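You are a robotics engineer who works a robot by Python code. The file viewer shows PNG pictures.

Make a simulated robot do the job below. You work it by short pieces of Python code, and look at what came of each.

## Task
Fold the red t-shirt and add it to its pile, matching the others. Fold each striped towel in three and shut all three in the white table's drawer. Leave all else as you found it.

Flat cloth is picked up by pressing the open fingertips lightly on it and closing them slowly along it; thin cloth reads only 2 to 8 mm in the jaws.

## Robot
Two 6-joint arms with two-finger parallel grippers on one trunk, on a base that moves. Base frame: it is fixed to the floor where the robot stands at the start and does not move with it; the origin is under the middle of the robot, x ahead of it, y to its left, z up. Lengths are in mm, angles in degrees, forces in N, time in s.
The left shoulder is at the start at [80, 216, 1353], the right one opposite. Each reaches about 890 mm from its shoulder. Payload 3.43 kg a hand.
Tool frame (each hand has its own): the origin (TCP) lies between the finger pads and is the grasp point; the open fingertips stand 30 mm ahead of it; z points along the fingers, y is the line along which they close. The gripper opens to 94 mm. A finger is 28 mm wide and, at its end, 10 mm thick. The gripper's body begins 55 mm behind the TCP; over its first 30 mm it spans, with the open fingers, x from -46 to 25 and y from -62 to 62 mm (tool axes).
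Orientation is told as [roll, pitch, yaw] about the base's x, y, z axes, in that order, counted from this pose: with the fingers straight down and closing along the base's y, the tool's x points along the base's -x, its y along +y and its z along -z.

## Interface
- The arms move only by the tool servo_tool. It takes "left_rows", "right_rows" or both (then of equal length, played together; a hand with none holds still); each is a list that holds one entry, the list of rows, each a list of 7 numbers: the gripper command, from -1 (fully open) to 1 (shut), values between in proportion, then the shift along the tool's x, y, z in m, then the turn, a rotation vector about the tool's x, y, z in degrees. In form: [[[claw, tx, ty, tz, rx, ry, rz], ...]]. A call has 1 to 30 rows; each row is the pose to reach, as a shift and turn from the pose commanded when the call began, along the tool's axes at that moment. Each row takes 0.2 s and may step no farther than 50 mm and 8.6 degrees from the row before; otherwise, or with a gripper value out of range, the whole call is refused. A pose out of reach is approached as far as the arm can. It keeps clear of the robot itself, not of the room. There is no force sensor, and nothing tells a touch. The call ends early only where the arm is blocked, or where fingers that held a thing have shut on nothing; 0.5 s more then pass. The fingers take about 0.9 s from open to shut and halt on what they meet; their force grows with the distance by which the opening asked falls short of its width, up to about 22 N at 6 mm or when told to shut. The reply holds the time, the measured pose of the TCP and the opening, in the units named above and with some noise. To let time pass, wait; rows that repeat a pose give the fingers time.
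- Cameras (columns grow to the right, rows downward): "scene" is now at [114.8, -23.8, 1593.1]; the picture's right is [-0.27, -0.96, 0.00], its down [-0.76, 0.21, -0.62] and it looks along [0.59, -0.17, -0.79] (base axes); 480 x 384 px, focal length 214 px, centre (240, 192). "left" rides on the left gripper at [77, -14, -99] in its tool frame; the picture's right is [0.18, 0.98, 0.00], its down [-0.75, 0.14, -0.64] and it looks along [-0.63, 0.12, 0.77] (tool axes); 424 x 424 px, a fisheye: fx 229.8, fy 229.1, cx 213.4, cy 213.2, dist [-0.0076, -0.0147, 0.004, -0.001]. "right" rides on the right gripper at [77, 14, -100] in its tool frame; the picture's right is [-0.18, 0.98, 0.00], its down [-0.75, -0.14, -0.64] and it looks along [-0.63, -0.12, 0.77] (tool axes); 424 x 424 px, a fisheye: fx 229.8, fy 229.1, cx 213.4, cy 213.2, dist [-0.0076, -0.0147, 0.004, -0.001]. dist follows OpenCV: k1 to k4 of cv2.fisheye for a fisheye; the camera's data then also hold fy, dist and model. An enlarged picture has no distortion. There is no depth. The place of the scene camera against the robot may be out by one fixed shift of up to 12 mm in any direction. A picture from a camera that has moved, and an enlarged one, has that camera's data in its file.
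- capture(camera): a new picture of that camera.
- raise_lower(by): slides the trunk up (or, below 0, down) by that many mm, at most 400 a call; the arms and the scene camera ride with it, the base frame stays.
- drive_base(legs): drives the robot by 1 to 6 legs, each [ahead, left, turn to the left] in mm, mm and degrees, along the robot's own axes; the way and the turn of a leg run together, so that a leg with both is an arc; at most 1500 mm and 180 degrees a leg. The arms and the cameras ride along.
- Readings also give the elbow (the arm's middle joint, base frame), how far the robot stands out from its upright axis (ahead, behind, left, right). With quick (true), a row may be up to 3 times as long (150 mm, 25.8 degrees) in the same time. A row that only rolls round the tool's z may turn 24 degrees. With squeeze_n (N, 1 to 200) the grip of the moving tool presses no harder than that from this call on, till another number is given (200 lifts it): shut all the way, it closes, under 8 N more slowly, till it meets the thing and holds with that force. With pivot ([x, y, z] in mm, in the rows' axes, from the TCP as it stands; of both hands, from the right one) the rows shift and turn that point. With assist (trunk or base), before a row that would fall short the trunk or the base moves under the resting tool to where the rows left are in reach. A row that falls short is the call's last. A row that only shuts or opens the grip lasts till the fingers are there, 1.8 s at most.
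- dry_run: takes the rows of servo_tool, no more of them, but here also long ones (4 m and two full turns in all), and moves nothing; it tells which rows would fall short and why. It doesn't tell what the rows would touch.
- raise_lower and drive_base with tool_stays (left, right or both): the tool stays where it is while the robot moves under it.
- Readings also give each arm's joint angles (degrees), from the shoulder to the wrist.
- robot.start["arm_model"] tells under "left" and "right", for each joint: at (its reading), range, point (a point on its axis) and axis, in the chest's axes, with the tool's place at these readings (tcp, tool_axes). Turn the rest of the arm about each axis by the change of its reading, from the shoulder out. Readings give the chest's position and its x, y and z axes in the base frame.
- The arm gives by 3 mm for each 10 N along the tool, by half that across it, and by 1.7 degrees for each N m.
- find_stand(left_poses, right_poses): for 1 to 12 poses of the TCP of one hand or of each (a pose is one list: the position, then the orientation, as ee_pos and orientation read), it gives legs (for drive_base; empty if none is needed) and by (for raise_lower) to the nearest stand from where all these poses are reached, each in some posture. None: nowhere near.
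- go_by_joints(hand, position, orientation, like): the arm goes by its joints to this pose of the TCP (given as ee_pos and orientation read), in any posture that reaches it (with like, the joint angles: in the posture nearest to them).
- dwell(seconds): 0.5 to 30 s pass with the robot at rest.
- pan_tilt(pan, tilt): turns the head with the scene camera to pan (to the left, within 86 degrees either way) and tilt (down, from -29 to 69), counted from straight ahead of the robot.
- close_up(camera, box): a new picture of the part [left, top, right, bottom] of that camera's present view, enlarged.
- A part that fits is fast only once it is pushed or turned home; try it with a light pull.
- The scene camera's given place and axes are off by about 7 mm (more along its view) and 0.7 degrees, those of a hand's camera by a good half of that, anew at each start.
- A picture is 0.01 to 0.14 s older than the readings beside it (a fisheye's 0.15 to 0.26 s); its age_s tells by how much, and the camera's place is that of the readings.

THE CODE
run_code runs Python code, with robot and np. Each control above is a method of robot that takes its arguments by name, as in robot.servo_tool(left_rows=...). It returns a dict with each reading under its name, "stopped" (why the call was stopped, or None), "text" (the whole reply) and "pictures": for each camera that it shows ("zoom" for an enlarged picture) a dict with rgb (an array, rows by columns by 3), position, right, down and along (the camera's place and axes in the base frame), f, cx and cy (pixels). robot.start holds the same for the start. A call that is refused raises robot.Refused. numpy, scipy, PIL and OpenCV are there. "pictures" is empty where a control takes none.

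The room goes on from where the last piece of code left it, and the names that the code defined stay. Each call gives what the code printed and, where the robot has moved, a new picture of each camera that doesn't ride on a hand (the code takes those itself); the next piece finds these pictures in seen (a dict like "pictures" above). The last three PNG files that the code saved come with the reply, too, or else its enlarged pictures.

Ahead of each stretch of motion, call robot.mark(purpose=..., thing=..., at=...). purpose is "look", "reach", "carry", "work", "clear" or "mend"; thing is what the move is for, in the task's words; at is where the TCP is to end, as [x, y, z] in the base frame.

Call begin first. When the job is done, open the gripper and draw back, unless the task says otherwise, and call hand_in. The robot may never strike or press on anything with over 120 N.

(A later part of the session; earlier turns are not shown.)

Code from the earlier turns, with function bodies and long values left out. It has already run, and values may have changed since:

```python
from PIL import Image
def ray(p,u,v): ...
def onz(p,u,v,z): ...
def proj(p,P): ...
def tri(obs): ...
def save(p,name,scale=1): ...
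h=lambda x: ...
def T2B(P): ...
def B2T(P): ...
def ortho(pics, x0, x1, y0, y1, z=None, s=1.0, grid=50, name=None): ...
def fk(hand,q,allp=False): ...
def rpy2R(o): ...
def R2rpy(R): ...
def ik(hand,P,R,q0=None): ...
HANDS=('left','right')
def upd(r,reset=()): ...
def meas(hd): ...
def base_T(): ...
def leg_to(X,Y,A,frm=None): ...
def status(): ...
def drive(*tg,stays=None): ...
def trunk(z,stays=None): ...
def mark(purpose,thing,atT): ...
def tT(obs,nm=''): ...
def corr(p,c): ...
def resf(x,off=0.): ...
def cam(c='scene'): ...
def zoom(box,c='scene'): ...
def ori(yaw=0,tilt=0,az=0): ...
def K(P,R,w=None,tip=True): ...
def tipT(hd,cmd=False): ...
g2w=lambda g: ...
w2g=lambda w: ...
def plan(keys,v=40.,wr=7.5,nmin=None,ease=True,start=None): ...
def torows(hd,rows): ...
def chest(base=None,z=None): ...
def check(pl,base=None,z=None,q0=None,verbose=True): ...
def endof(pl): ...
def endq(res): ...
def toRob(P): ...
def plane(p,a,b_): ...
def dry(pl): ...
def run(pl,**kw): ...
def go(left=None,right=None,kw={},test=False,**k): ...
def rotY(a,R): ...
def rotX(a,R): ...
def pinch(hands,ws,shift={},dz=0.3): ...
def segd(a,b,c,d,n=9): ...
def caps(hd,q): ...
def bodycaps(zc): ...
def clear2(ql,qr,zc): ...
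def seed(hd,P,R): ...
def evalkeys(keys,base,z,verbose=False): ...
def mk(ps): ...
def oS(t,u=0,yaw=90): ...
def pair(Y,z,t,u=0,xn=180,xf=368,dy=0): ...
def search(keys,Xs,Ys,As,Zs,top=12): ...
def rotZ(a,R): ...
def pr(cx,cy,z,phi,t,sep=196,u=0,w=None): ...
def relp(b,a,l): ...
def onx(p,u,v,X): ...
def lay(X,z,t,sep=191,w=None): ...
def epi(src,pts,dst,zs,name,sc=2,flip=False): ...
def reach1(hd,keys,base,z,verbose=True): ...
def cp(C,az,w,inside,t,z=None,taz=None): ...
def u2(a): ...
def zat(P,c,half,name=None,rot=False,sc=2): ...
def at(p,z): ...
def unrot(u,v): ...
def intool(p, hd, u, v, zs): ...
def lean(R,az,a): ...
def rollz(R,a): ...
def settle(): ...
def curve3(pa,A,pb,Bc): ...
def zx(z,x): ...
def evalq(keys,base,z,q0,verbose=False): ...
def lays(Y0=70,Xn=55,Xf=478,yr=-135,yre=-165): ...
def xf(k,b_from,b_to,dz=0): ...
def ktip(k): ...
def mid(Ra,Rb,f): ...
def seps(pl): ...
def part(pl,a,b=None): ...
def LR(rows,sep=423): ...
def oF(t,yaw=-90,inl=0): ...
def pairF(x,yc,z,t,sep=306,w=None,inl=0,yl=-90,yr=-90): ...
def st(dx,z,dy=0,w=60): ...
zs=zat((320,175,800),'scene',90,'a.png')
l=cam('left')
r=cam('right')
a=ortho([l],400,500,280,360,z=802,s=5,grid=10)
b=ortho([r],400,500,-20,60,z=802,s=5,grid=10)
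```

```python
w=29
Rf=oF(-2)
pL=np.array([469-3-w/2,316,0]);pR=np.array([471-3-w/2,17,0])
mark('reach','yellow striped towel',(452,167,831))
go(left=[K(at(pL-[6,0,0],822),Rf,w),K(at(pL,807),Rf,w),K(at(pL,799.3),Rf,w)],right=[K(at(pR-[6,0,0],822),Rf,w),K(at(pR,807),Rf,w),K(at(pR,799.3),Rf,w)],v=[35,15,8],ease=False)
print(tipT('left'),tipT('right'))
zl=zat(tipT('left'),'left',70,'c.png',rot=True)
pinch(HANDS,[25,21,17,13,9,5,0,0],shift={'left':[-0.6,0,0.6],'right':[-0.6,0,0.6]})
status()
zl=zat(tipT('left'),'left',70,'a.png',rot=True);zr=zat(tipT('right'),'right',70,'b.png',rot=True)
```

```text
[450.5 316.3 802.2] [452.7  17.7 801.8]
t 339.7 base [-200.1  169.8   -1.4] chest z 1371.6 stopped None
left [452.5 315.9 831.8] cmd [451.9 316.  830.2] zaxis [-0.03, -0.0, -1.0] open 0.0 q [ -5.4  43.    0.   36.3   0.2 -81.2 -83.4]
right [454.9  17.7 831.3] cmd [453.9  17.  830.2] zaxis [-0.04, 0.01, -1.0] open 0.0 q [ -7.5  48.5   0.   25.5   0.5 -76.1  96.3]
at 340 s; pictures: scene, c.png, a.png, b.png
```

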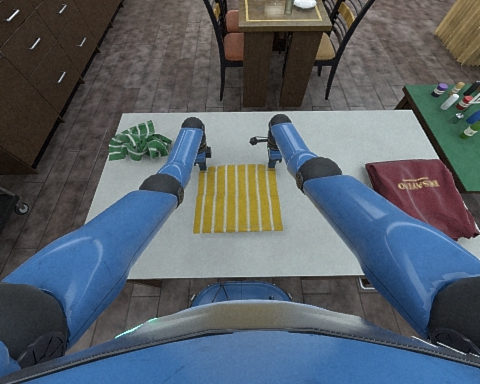

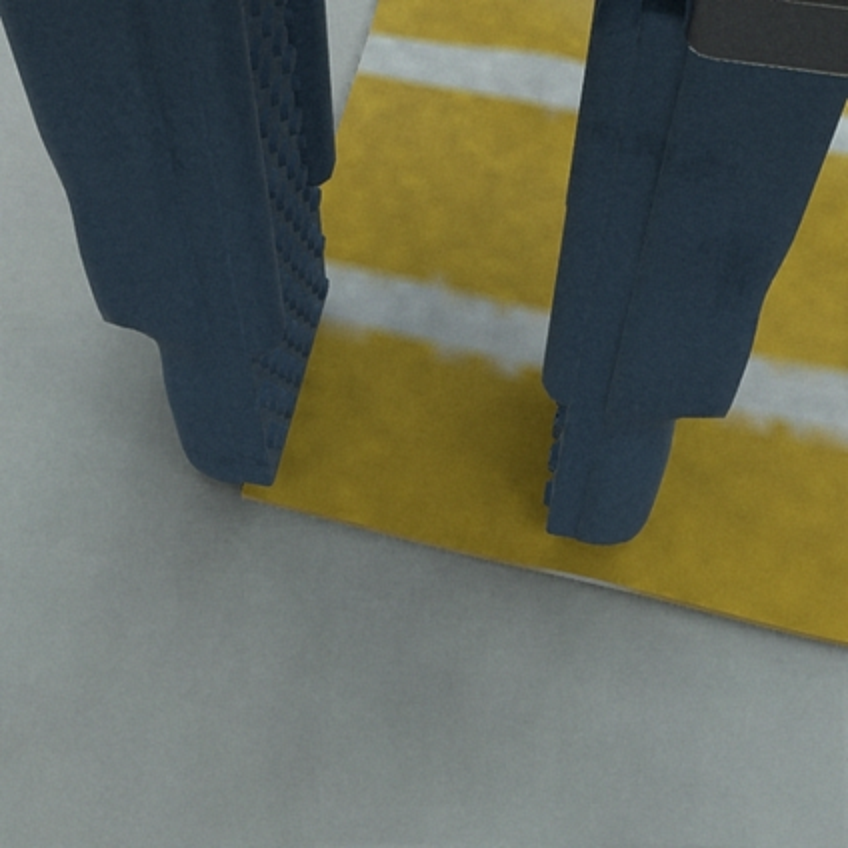

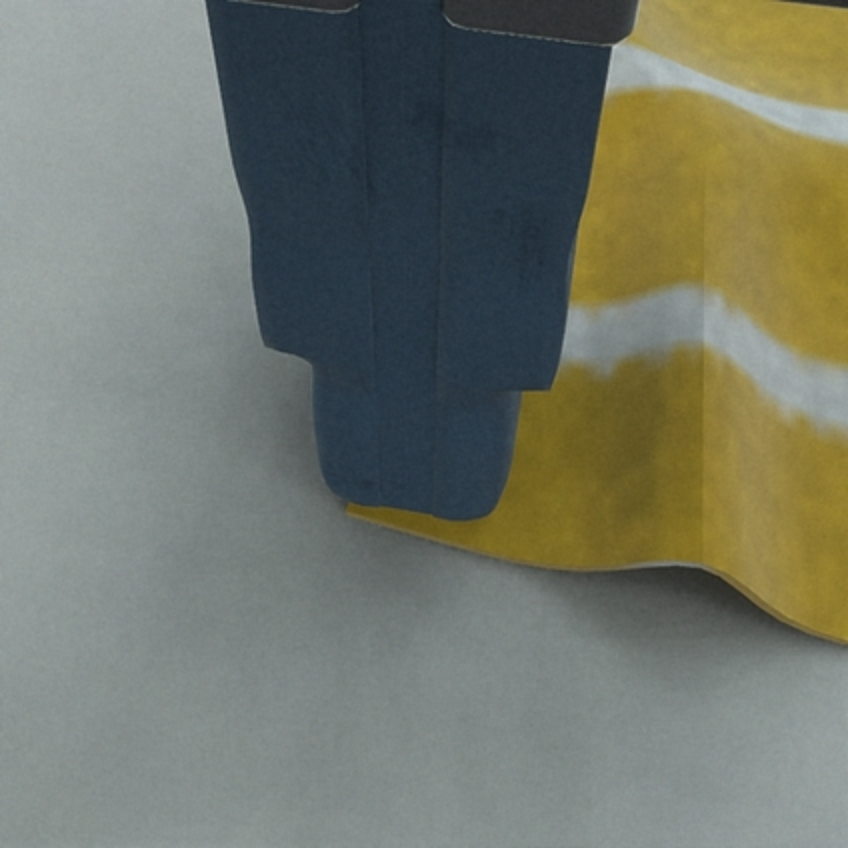

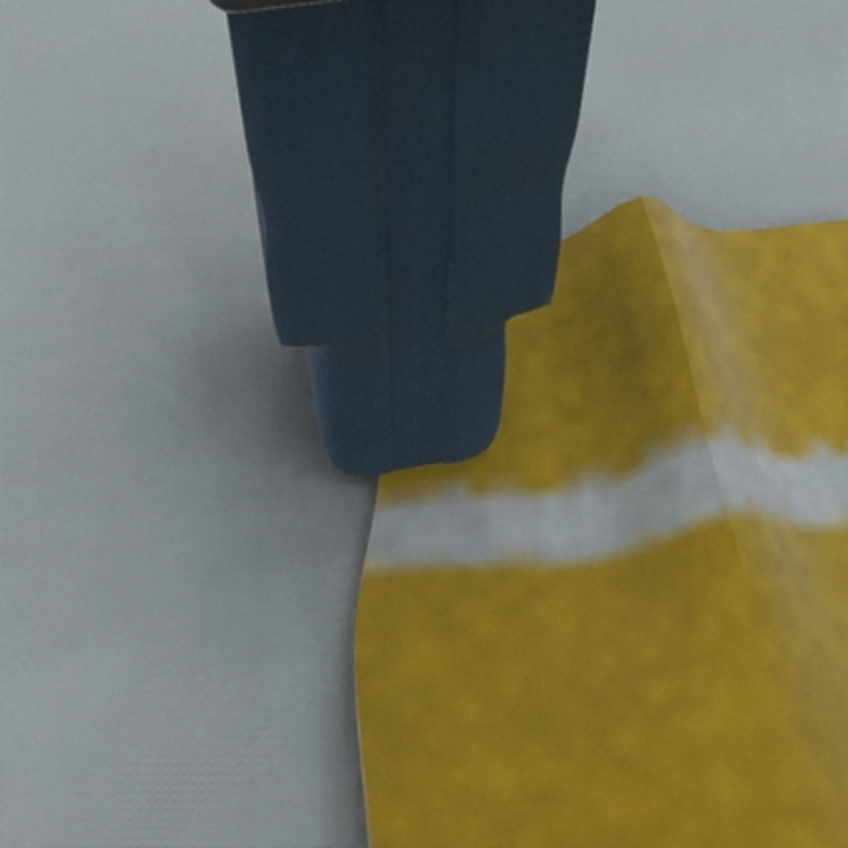

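```python
mark('mend','yellow striped towel',(438,167,831))
Rf=oF(0)
go(left=[K((451,316,815),Rf,4),K((437,316,822),Rf,42)],right=[K((453,17,815),Rf,4),K((438,17,822),Rf,42)],v=[15,10],nmin=[1,3],ease=False)
l=cam('left');r=cam('right')
a=ortho([l],390,490,280,360,z=802,s=5,grid=10);b=ortho([r],390,490,-20,60,z=802,s=5,grid=10)
Image.fromarray(np.hstack([a,b])).save('c.png')
zl=zat(tipT('left'),'left',80,'a.png',rot=True);zr=zat(tipT('right'),'right',80,'b.png',rot=True)
```

```text
at 341 s; pictures: scene, c.png, a.png, b.png
```

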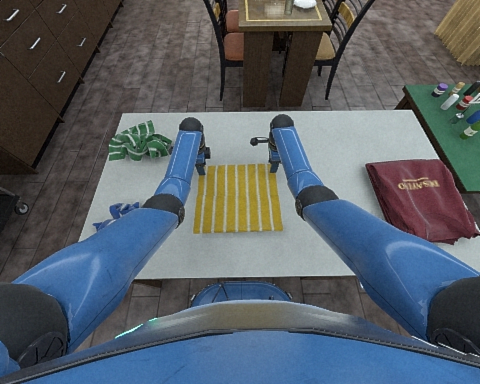

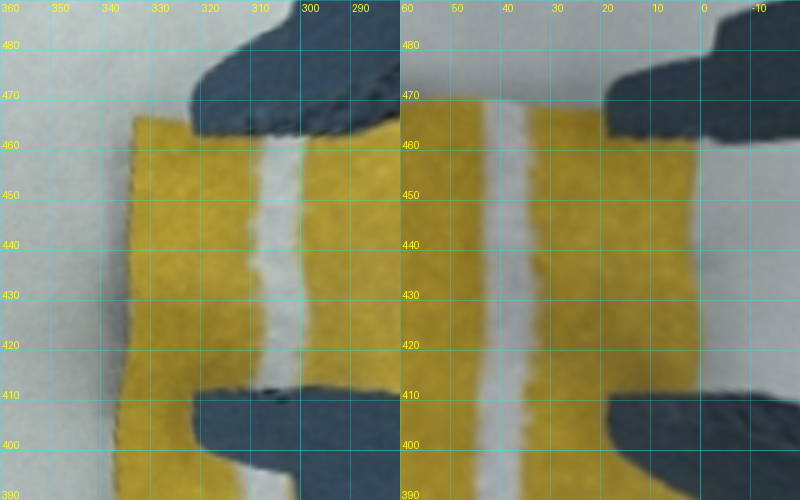

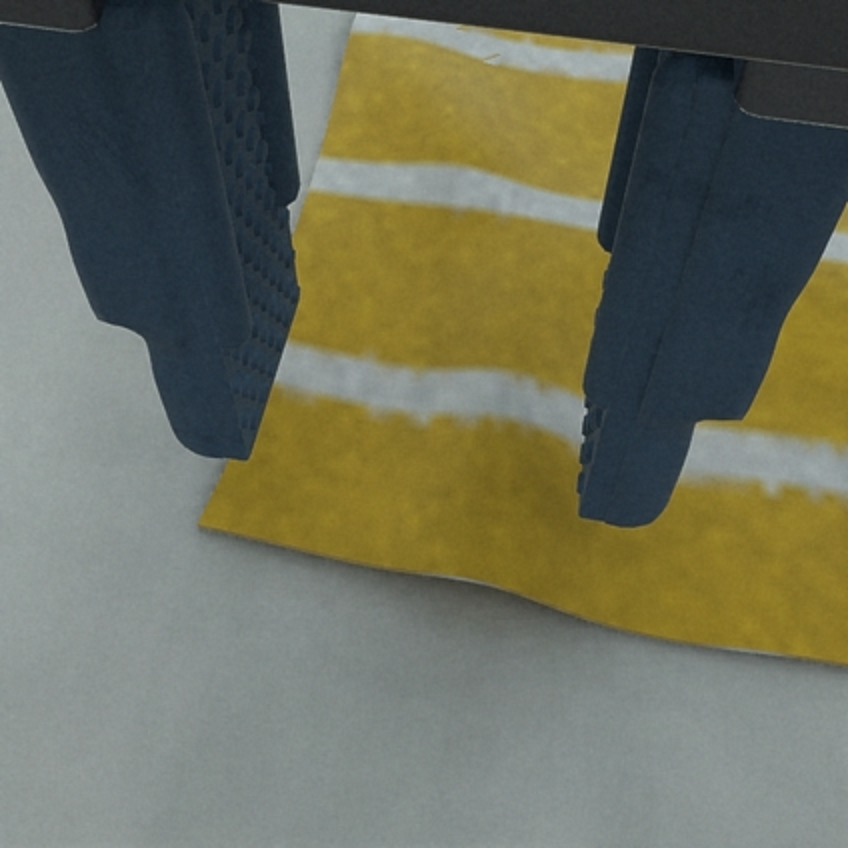

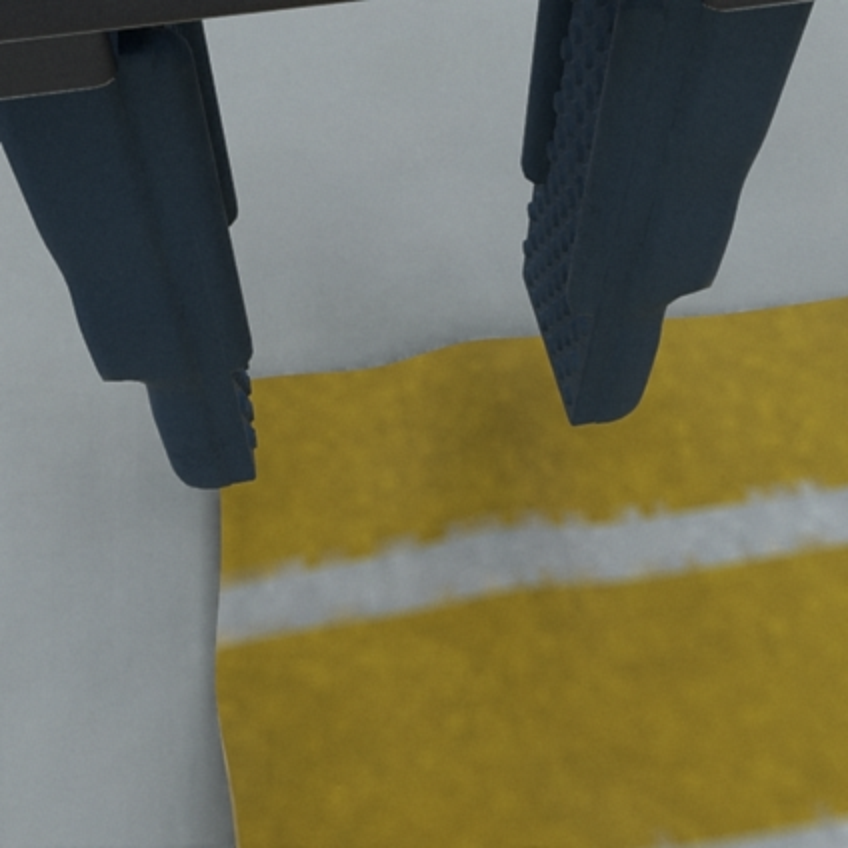

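```python
w=41
pL=np.array([440,317,0]);pR=np.array([442,17,0])
go(left=[K(at(pL,807),Rf,w),K(at(pL,799.3),Rf,w)],right=[K(at(pR,807),Rf,w),K(at(pR,799.3),Rf,w)],v=[15,8],ease=False)
pinch(HANDS,[36,31,26,21,15,10,5,0,0],shift={'left':[-8,0,0.6],'right':[-8,0,0.6]})
status()
zl=zat(tipT('left'),'left',80,'a.png',rot=True);zr=zat(tipT('right'),'right',80,'b.png',rot=True)
zs=zat((320,175,800),'scene',90)
ortho([zs],100,500,-50,400,z=804,s=1.7,name='c.png')
```

```text
t 345.4 base [-200.1  169.8   -1.4] chest z 1371.6 stopped None
left [433.  317.4 831.9] cmd [432.  317.  830.2] zaxis [0.01, 0.0, -1.0] open 3.2 q [ -5.6  34.9   0.   51.2   0.  -85.8 -83.2]
right [435.4  17.7 831.4] cmd [434.   17.  830.2] zaxis [-0.0, 0.0, -1.0] open 2.6 q [ -7.9  38.2   0.   45.2   0.2 -83.5  96.7]
at 345 s; pictures: scene, a.png, b.png, c.png
```

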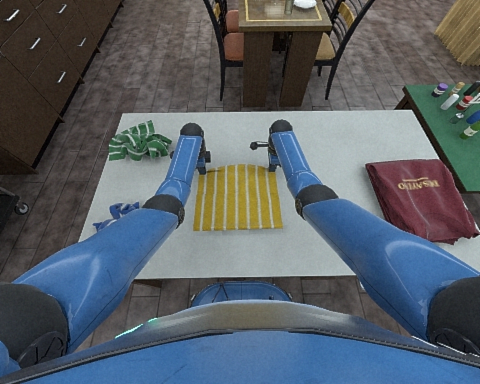

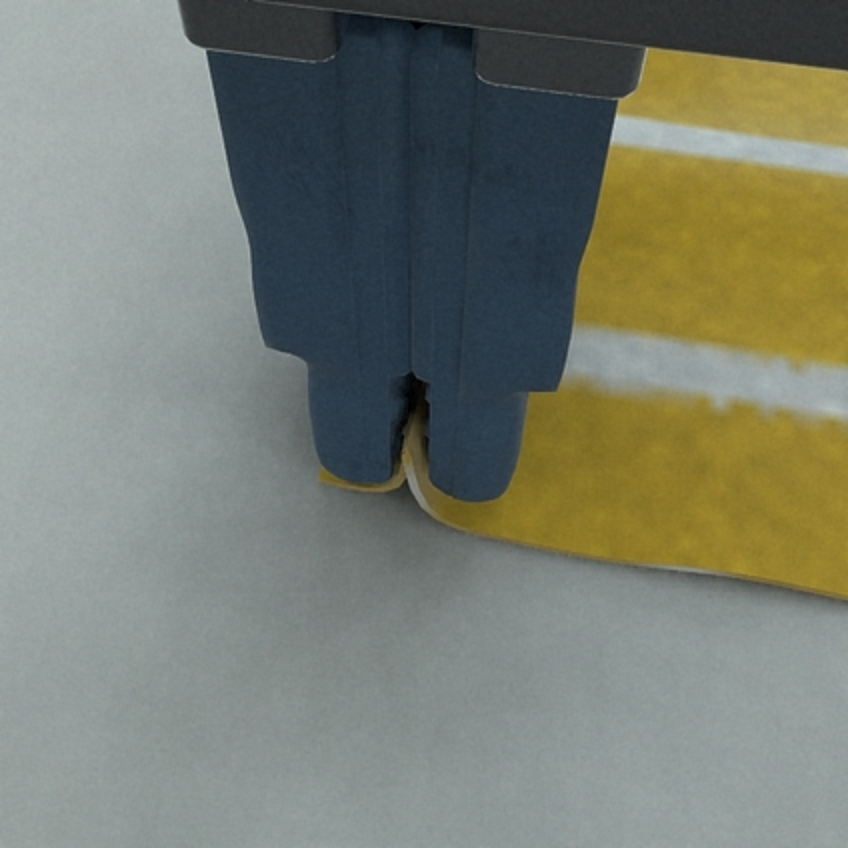

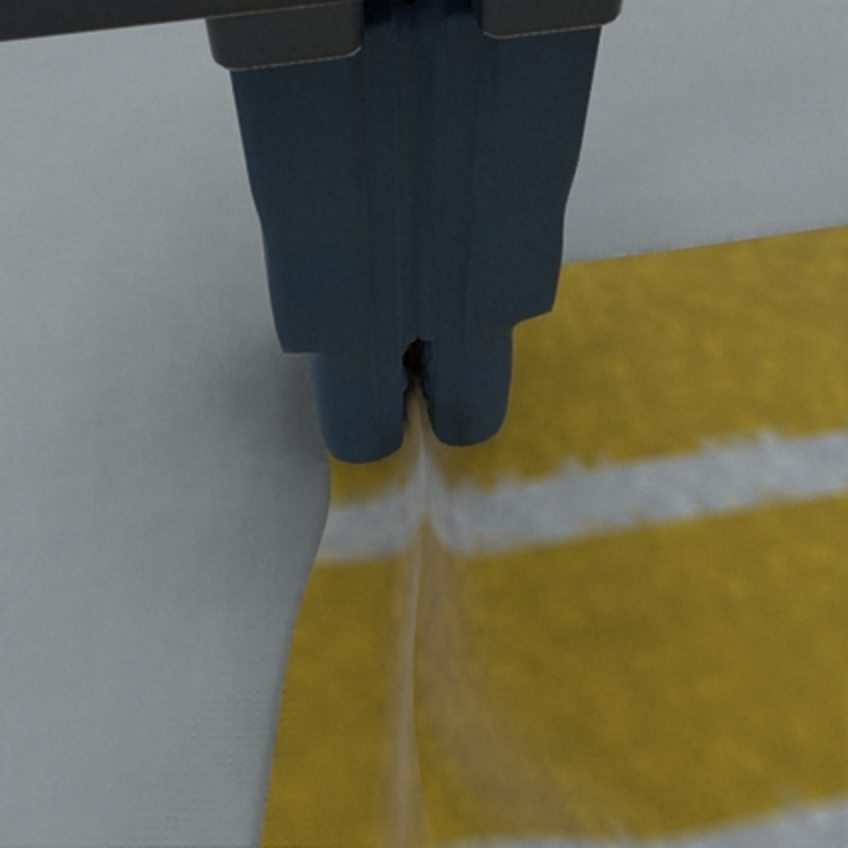

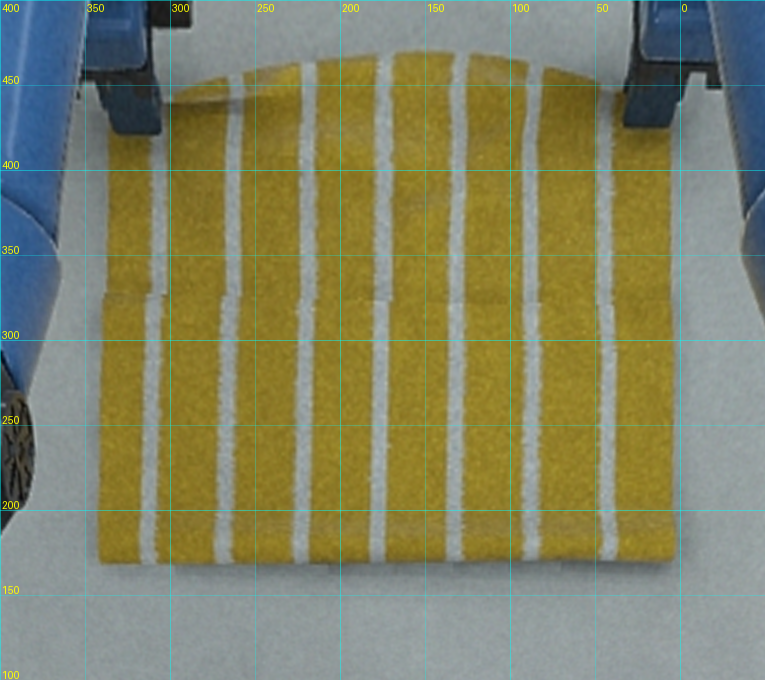

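```python
S=302;yc=168
ps=[pairF(424,yc,845,2,S),pairF(385,yc,892,8,S),pairF(329,yc+1,908,10,S),pairF(275,yc+2,886,8,S),pairF(245,yc+3,846,4,S),pairF(235,yc+3,815,0,S)]
mark('work','yellow striped towel',(235,171,845))
go(**mk(ps),v=[24,30,30,30,24,16])
zl0=zat(tipT('left'),'left',80,'c.png',rot=True)
ps=[pairF(235+ww/2-1,yc+3,815,0,S,w=ww) for ww in (16,32,50,50)]
run({hd:[(k[0],k[1],w2g(k[2])) for k in mk(ps)[hd]] for hd in HANDS})
status()
zl=zat(tipT('left'),'left',90,'a.png',rot=True)
zs=zat((250,175,800),'scene',80,'b.png')
```

```text
t 349.6 base [-200.1  169.8   -1.4] chest z 1371.6 stopped None
left [258.7 322.3 844.8] cmd [259. 322. 845.] zaxis [0.0, 0.0, -1.0] open 50.4 q [  -8.     3.9    0.    99.5   -0.2 -103.3  -81.2]
right [258.9  19.3 844.9] cmd [259.  20. 845.] zaxis [-0.0, 0.01, -1.0] open 50.4 q [ -11.2    5.5    0.    97.6    0.3 -103.1  100.1]
at 350 s; pictures: scene, c.png, a.png, b.png
```

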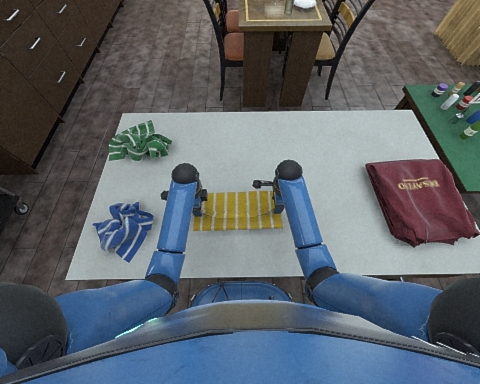

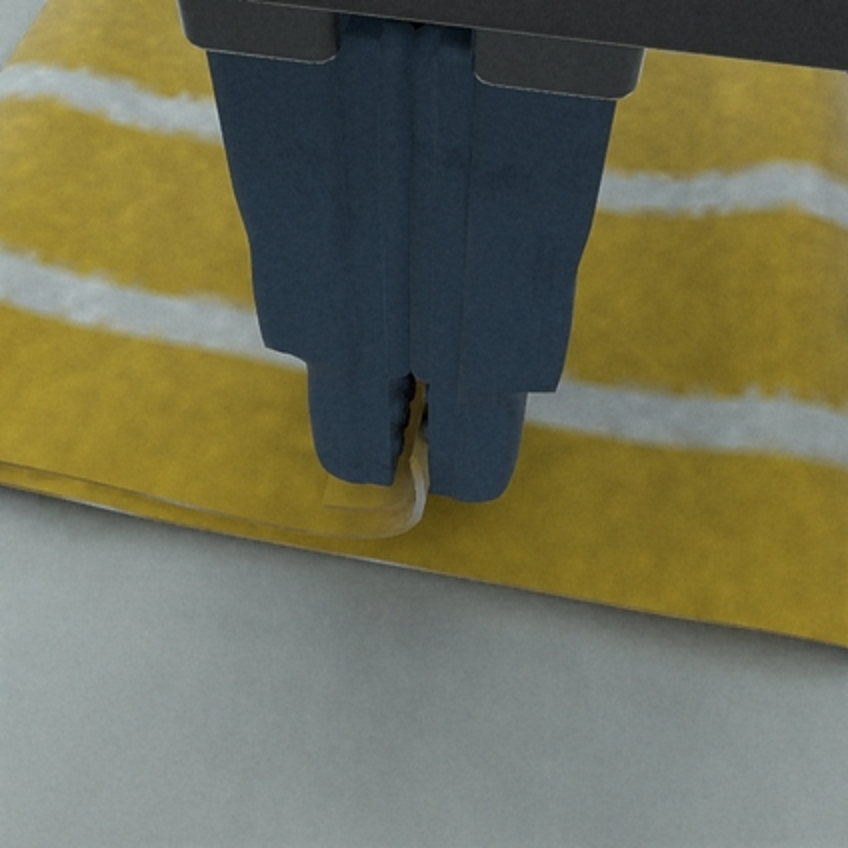

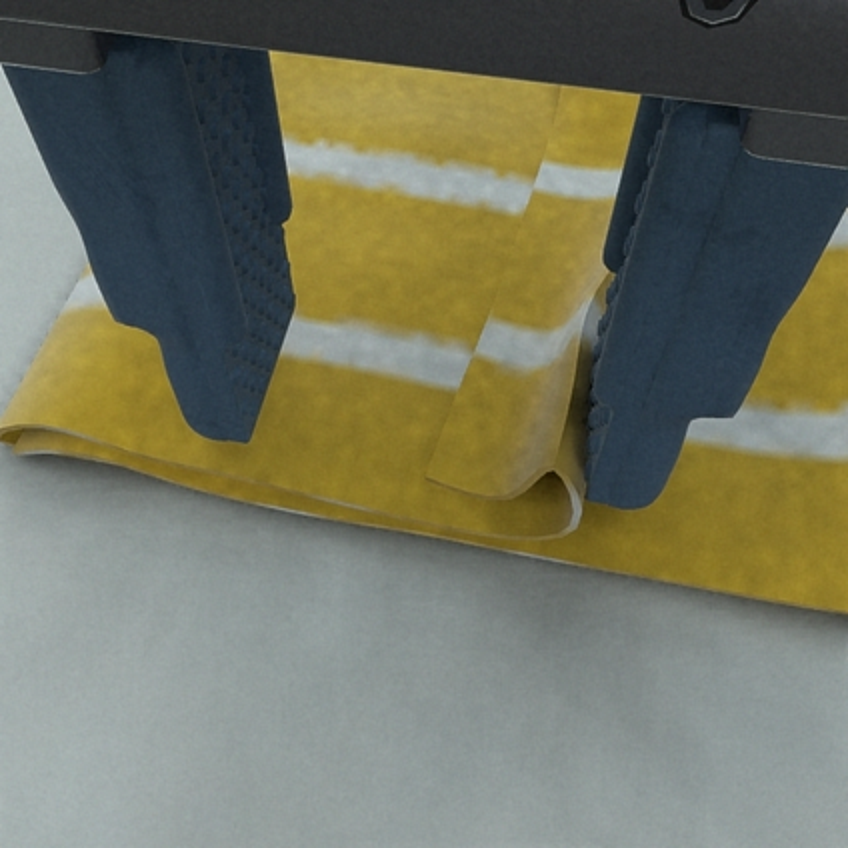

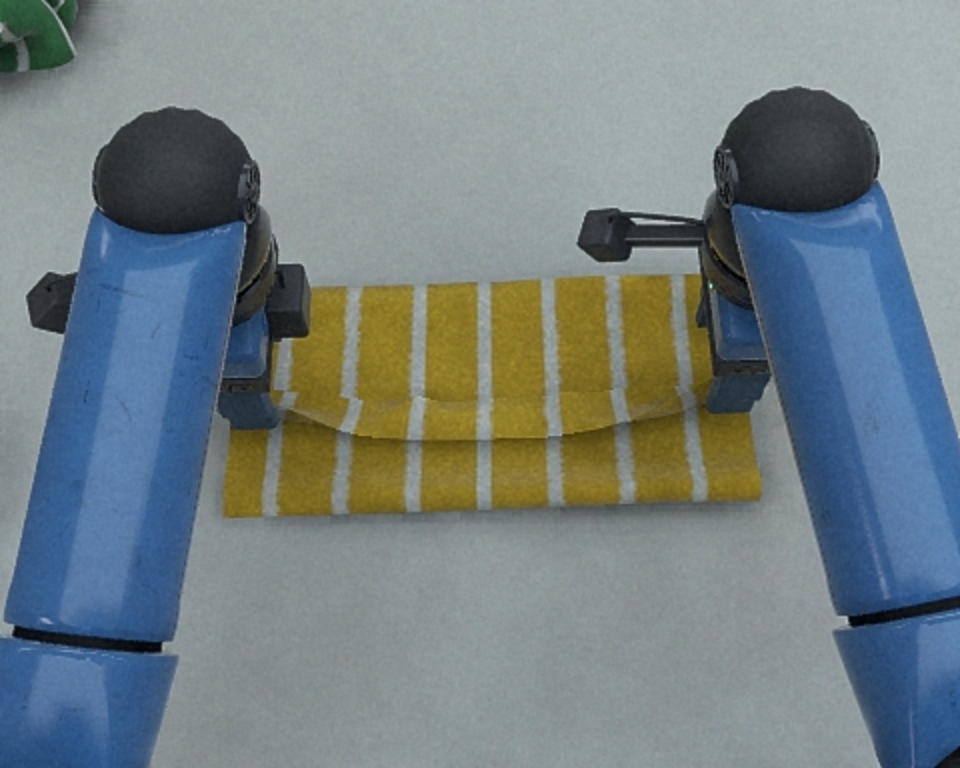

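```python
def sw(x,z,t=-12,w=50,yl=329,yr=13,sg=-1):
    # pad edge of the trailing finger at (x,z); the hand travels toward sg*X
    cx=x+sg*w/2*np.cos(np.radians(t));cz=z+w/2*abs(np.sin(np.radians(t)))
    return K((cx,yl,cz),oF(t),w),K((cx,yr,cz),oF(t),w)
ps=[sw(268,809.5,-9),sw(244,809),sw(233,812),sw(222,818),sw(208,821),sw(192,820)]
mark('work','yellow striped towel',(170,171,855))
go(**mk(ps),v=[10,10,7,7,8,10],ease=False)
status()
zl=zat(tipT('left')+[25,0,-10],'left',90,'a.png',rot=True)
zr=zat(tipT('right')+[25,0,-10],'right',90,'c.png',rot=True)
zs=zat((250,175,800),'scene',80,'b.png')
```

```text
left hand would fall short: row 7, 8, 9, 10, 11 (row 7: joint 5 at its end (1 is at the shoulder); short by 5.0 mm and 0.0 degrees; the last pose is in reach with the trunk moved by 50.0 mm; with assist the robot looks for a place from which the rows are in reach)
right hand would fall short: row 8, 9, 10, 11 (row 8: joint 5 at its end (1 is at the shoulder); short by 8.0 mm and 0.0 degrees; the last pose is in reach with the trunk moved by 50.0 mm; with assist the robot looks for a place from which the rows are in reach)
left 11 rows, max err 6.0 bad [6, 7, 8, 9, 10] qmin [  -7.9   -3.5   95.4    0.9 -115.   -82. ] qmax [  -6.6    6.5  108.3    2.1 -108.7  -80.3] maxstep 3
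right 11 rows, max err 5.4 bad [6, 7, 8, 9, 10] qmin [ -11.5   -1.9   93.5    1.1 -115.    99.3] qmax [ -10.     8.   106.7    2.4 -108.3  101.3] maxstep 3
Traceback (most recent call last):
  File "code158", line 7, in <module>
    go(**mk(ps),v=[10,10,7,7,8,10],ease=False)
    ~~^^^^^^^^^^^^^^^^^^^^^^^^^^^^^^^^^^^^^^^^
  File "code22", line 26, in go
    raise Exception('not run')
Exception: not run
at 350 s; pictures: scene
```

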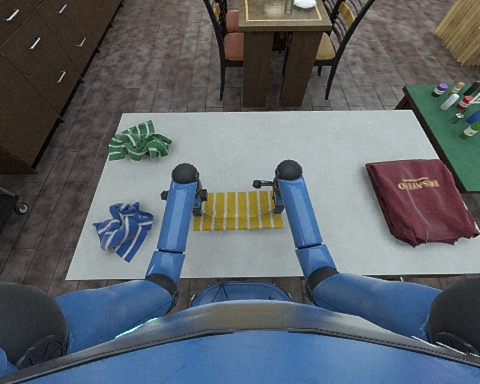

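```python
ps=[sw(268,809.5,-7,48),sw(244,809,-10,44),sw(233,812,-9,42),sw(222,818,-6,42),sw(208,821,-4,42),sw(192,821,-3,42)]
go(**mk(ps),v=[10,10,7,7,8,10],ease=False)
status()
zl=zat(tipT('left')+[25,0,-10],'left',90,'a.png',rot=True)
zr=zat(tipT('right')+[25,0,-10],'right',90,'c.png',rot=True)
zs=zat((250,175,800),'scene',80,'b.png')
```

```text
t 352.4 base [-200.2  169.8   -1.4] chest z 1371.6 stopped None
left [172.1 329.1 851.2] cmd [172.6 329.  852.1] zaxis [-0.05, 0.0, -1.0] open 42.4 q [  -9.    -7.8    0.   113.2    0.4 -108.3  -80. ]
right [172.5  12.5 851.7] cmd [172.6  13.  852.1] zaxis [-0.06, -0.0, -1.0] open 42.4 q [ -12.5   -6.1    0.   111.6    0.7 -108.6  101.3]
at 352 s; pictures: scene, a.png, c.png, b.png
```

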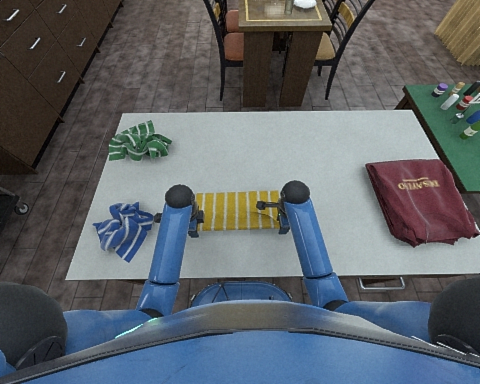

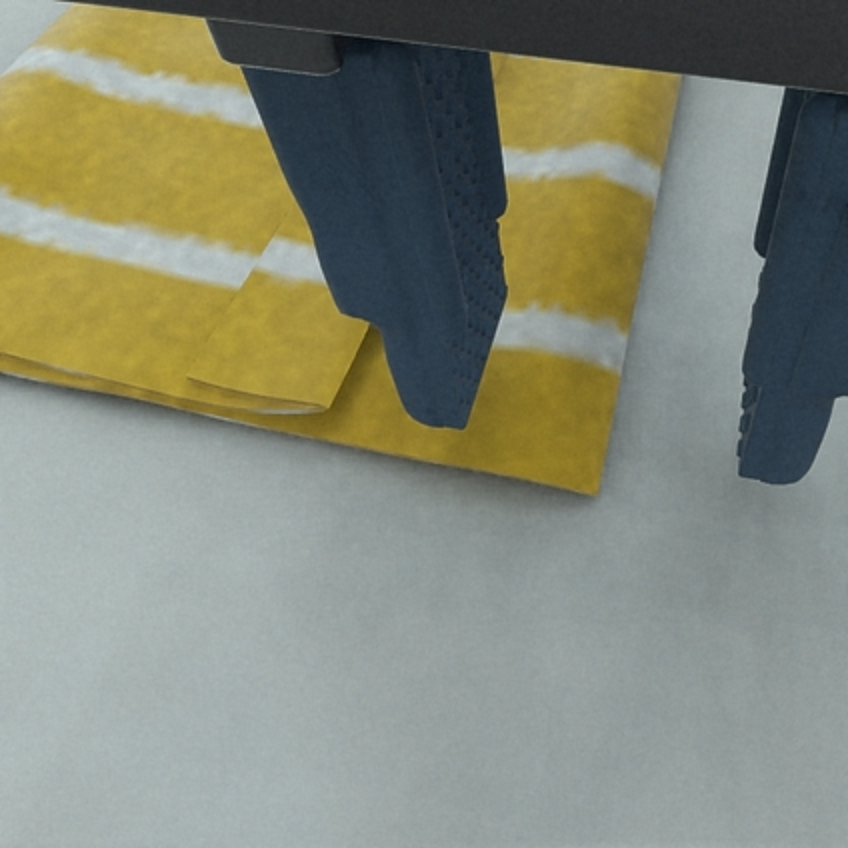

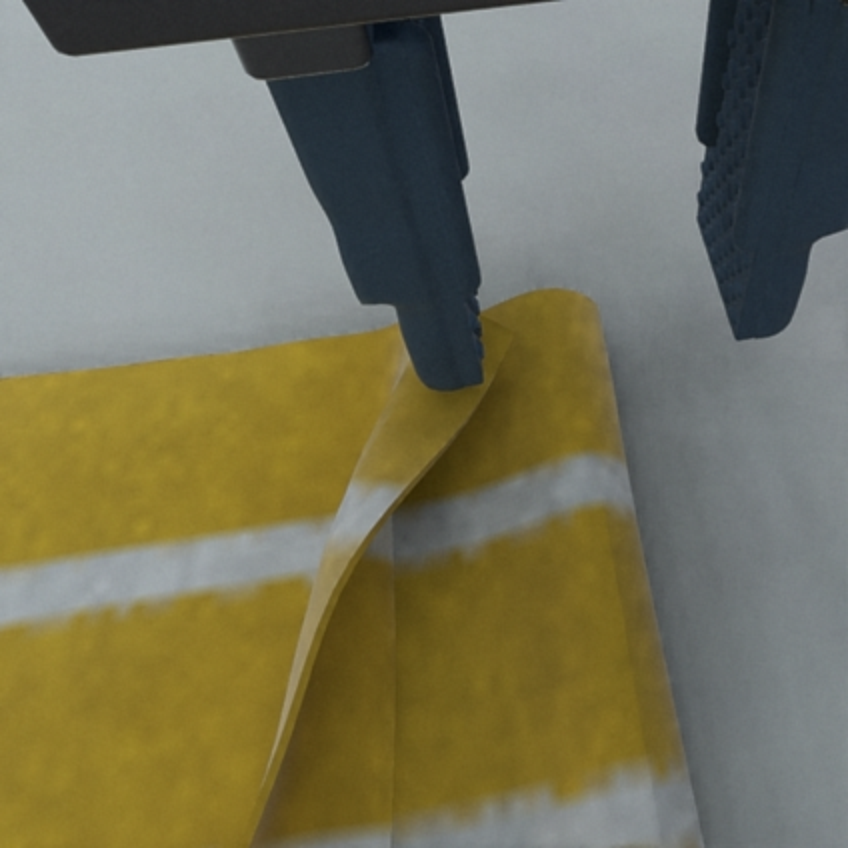

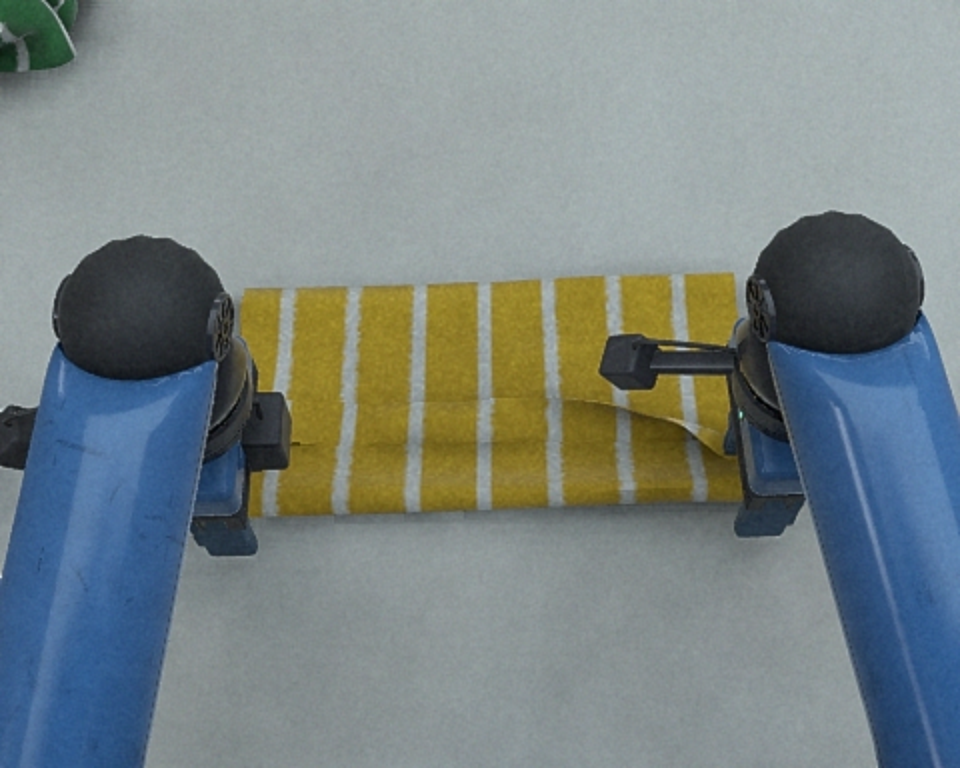

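```python
mark('work','yellow striped towel',(173,200,850))
go(left=[K((172,345,860),oF(0),42),K((185,420,900),oF(8),42),K((200,450,925),oF(14),42)],
   right=[K((173,50,820),oF(-2),42),K((173,130,820),oF(-2),42),K((173,190,820),oF(-2),42)],v=[22,28,24])
status()
zs=zat((250,175,800),'scene',80,'b.png')
l=cam('left');save(np.rot90(l['rgb'],2),'a.png',2)
```

```text
t 354.5 base [-200.2  169.8   -1.4] chest z 1371.6 stopped None
left [192.9 450.4 953.9] cmd [192.7 450.  954.1] zaxis [0.24, -0.0, -0.97] open 42.4 q [  16.1   -8.3    0.   132.1    4.  -110.3 -103.1]
right [173.7 190.  850.7] cmd [174. 190. 850.] zaxis [-0.04, 0.0, -1.0] open 42.4 q [ -39.1    5.4    0.    98.6    1.6 -105.8  128.1]
at 355 s; pictures: scene, b.png, a.png
```

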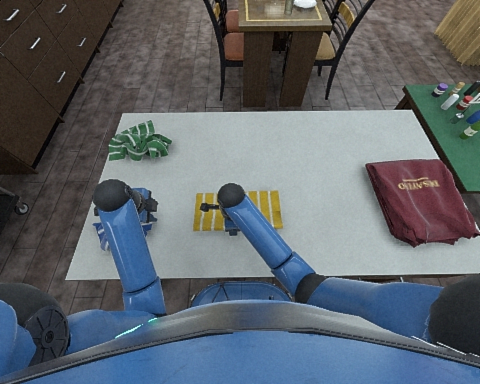

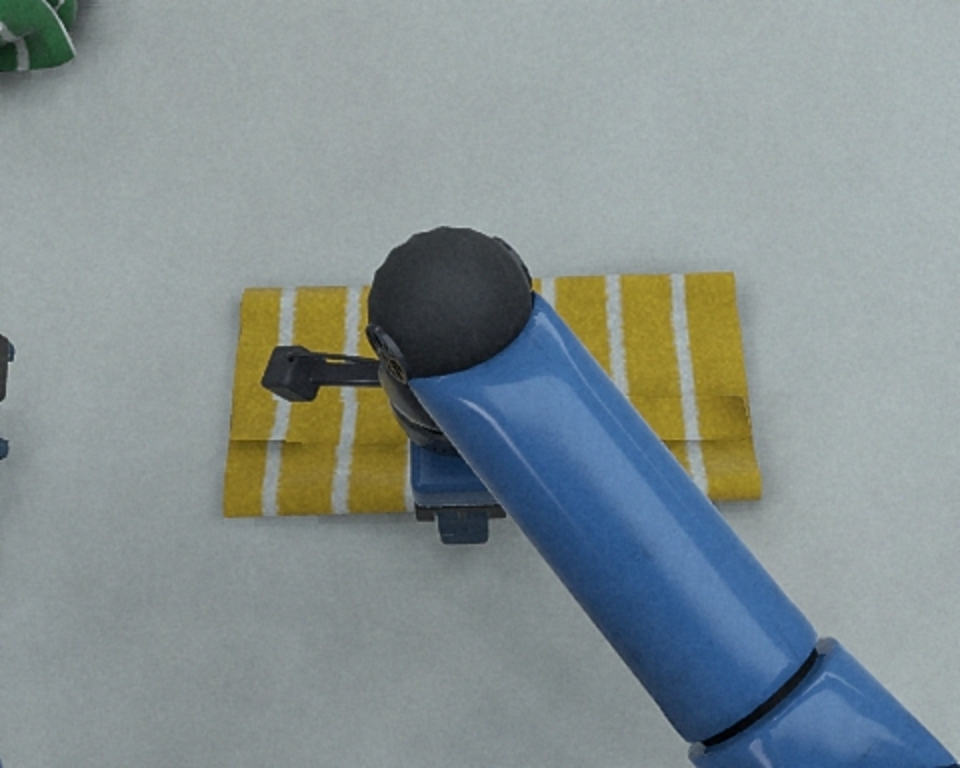

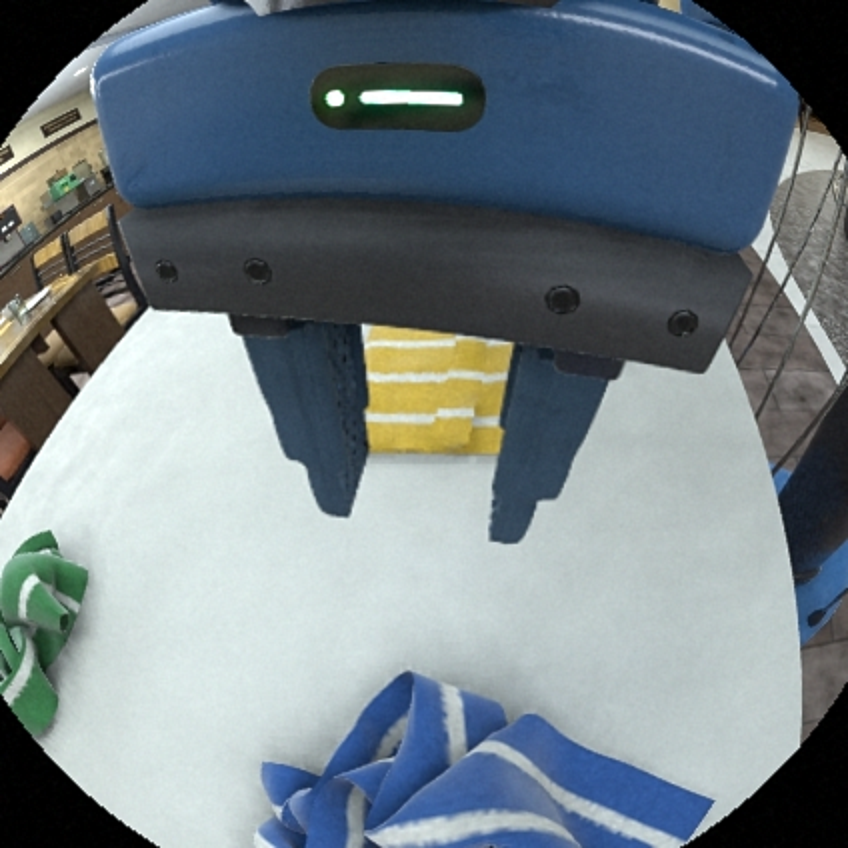

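```python
mark('mend','yellow striped towel',(228,171,850))
e=sw(250,820,-3,36,yl=328,yr=14)
go(left=[K((222,380,860),oF(4),38),e[0]],right=[K((205,90,835),oF(-2),38),e[1]],v=[40,28])
zl=zat((238,335,808),'left',50,'a.png',rot=True)
zr=zat((238,8,808),'right',50,'b.png',rot=True)
zs=zat((240,175,800),'scene',55,'c.png')
```

```text
at 357 s; pictures: scene, a.png, b.png, c.png
```

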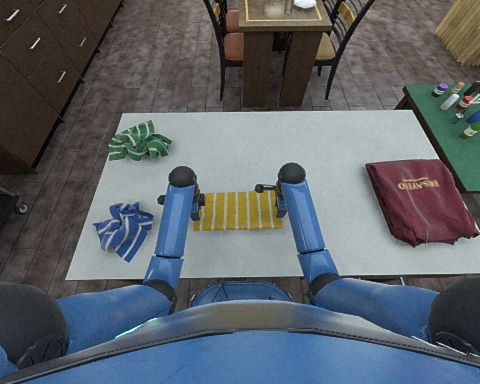

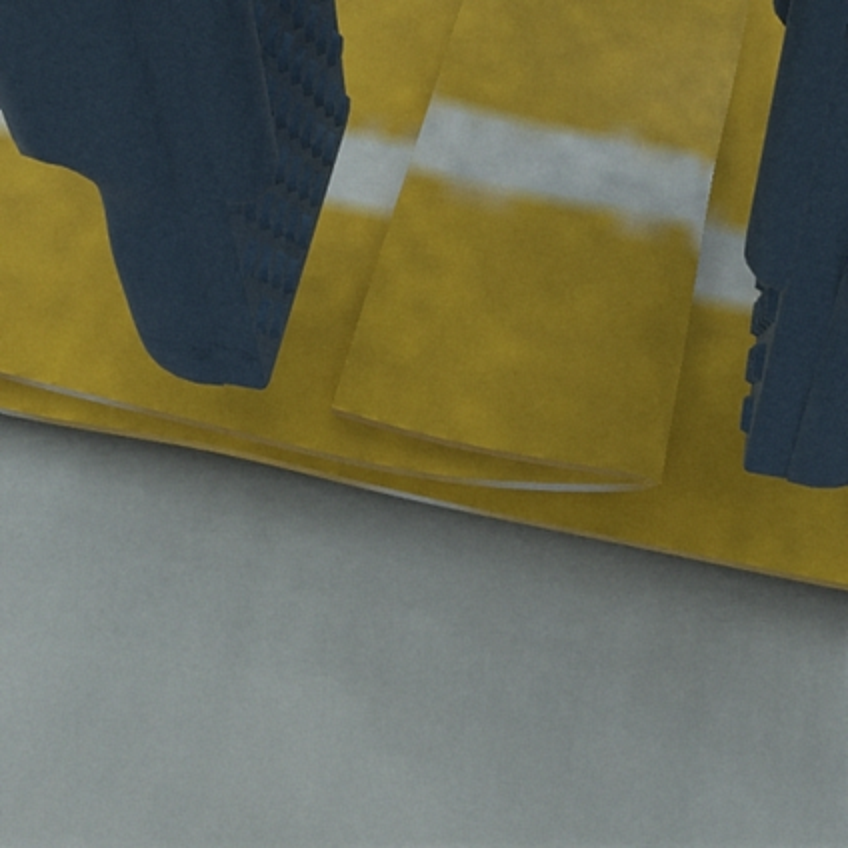

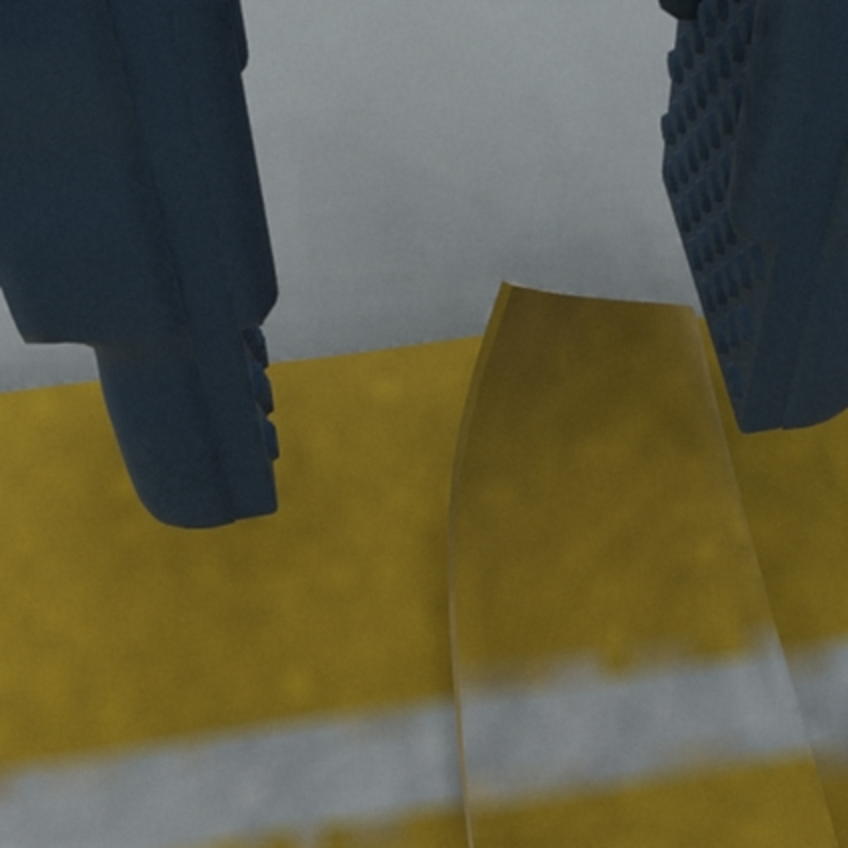

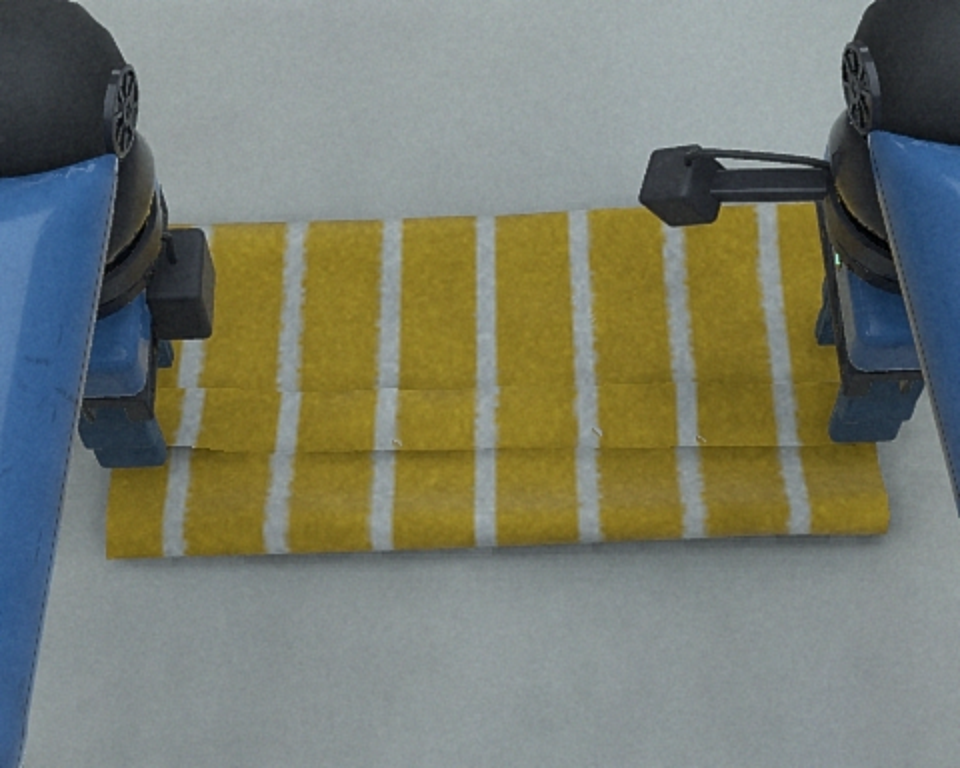

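```python
tT([(zl,*unrot(422,137)),(zs,191,389)],'L hem stripe')
tT([(zl,*unrot(703,195)),(zs,180,446)],'L hinge stripe')
tT([(zr,*unrot(464,750)),(zs,783,383)],'R hem stripe')
tT([(zr,*unrot(790,698)),(zs,790,445)],'R hinge stripe')
for z in (808,811,814): print(B2T(onz(zl,*[h(a) for a in unrot(331,407)],z)),B2T(onz(zr,*[h(a) for a in unrot(506,282)],z)))
```

```text
L hem stripe [244.7 307.9 807.9] [0.4 0.4]
L hinge stripe [216.8 310.6 810.6] [0.7 0.7]
R hem stripe [238.8  42.5 809.8] [0.8 0.8]
R hinge stripe [210.7  41.4 806.1] [1.1 1.1]
[246.6 337.4 808. ] [227.6  -3.1 808. ]
[246.1 338.8 811. ] [228.1  -1.2 811. ]
[245.7 340.2 814. ] [228.7   0.8 814. ]
at 357 s; pictures: none, as the robot has not moved
```

```python
def sw2(dx,z,w=92): return K((246+dx-w/2,329,z),oF(0),w),K((238+dx-w/2,12,z+.7),oF(0),w)
go(**mk([sw2(7,819),sw2(7,805.3),sw2(7,805.3),sw2(-2,805.5)]),v=[8,10,10,5],nmin=[4,1,1,2],ease=False)
print(tipT('left'),tipT('right'))
zl=zat((238,335,808),'left',50,'a.png',rot=True)
zr=zat((232,8,808),'right',50,'b.png',rot=True)
```

```text
[197.9 329.7 805.2] [190.   11.9 806.3]
at 359 s; pictures: scene, a.png, b.png
```

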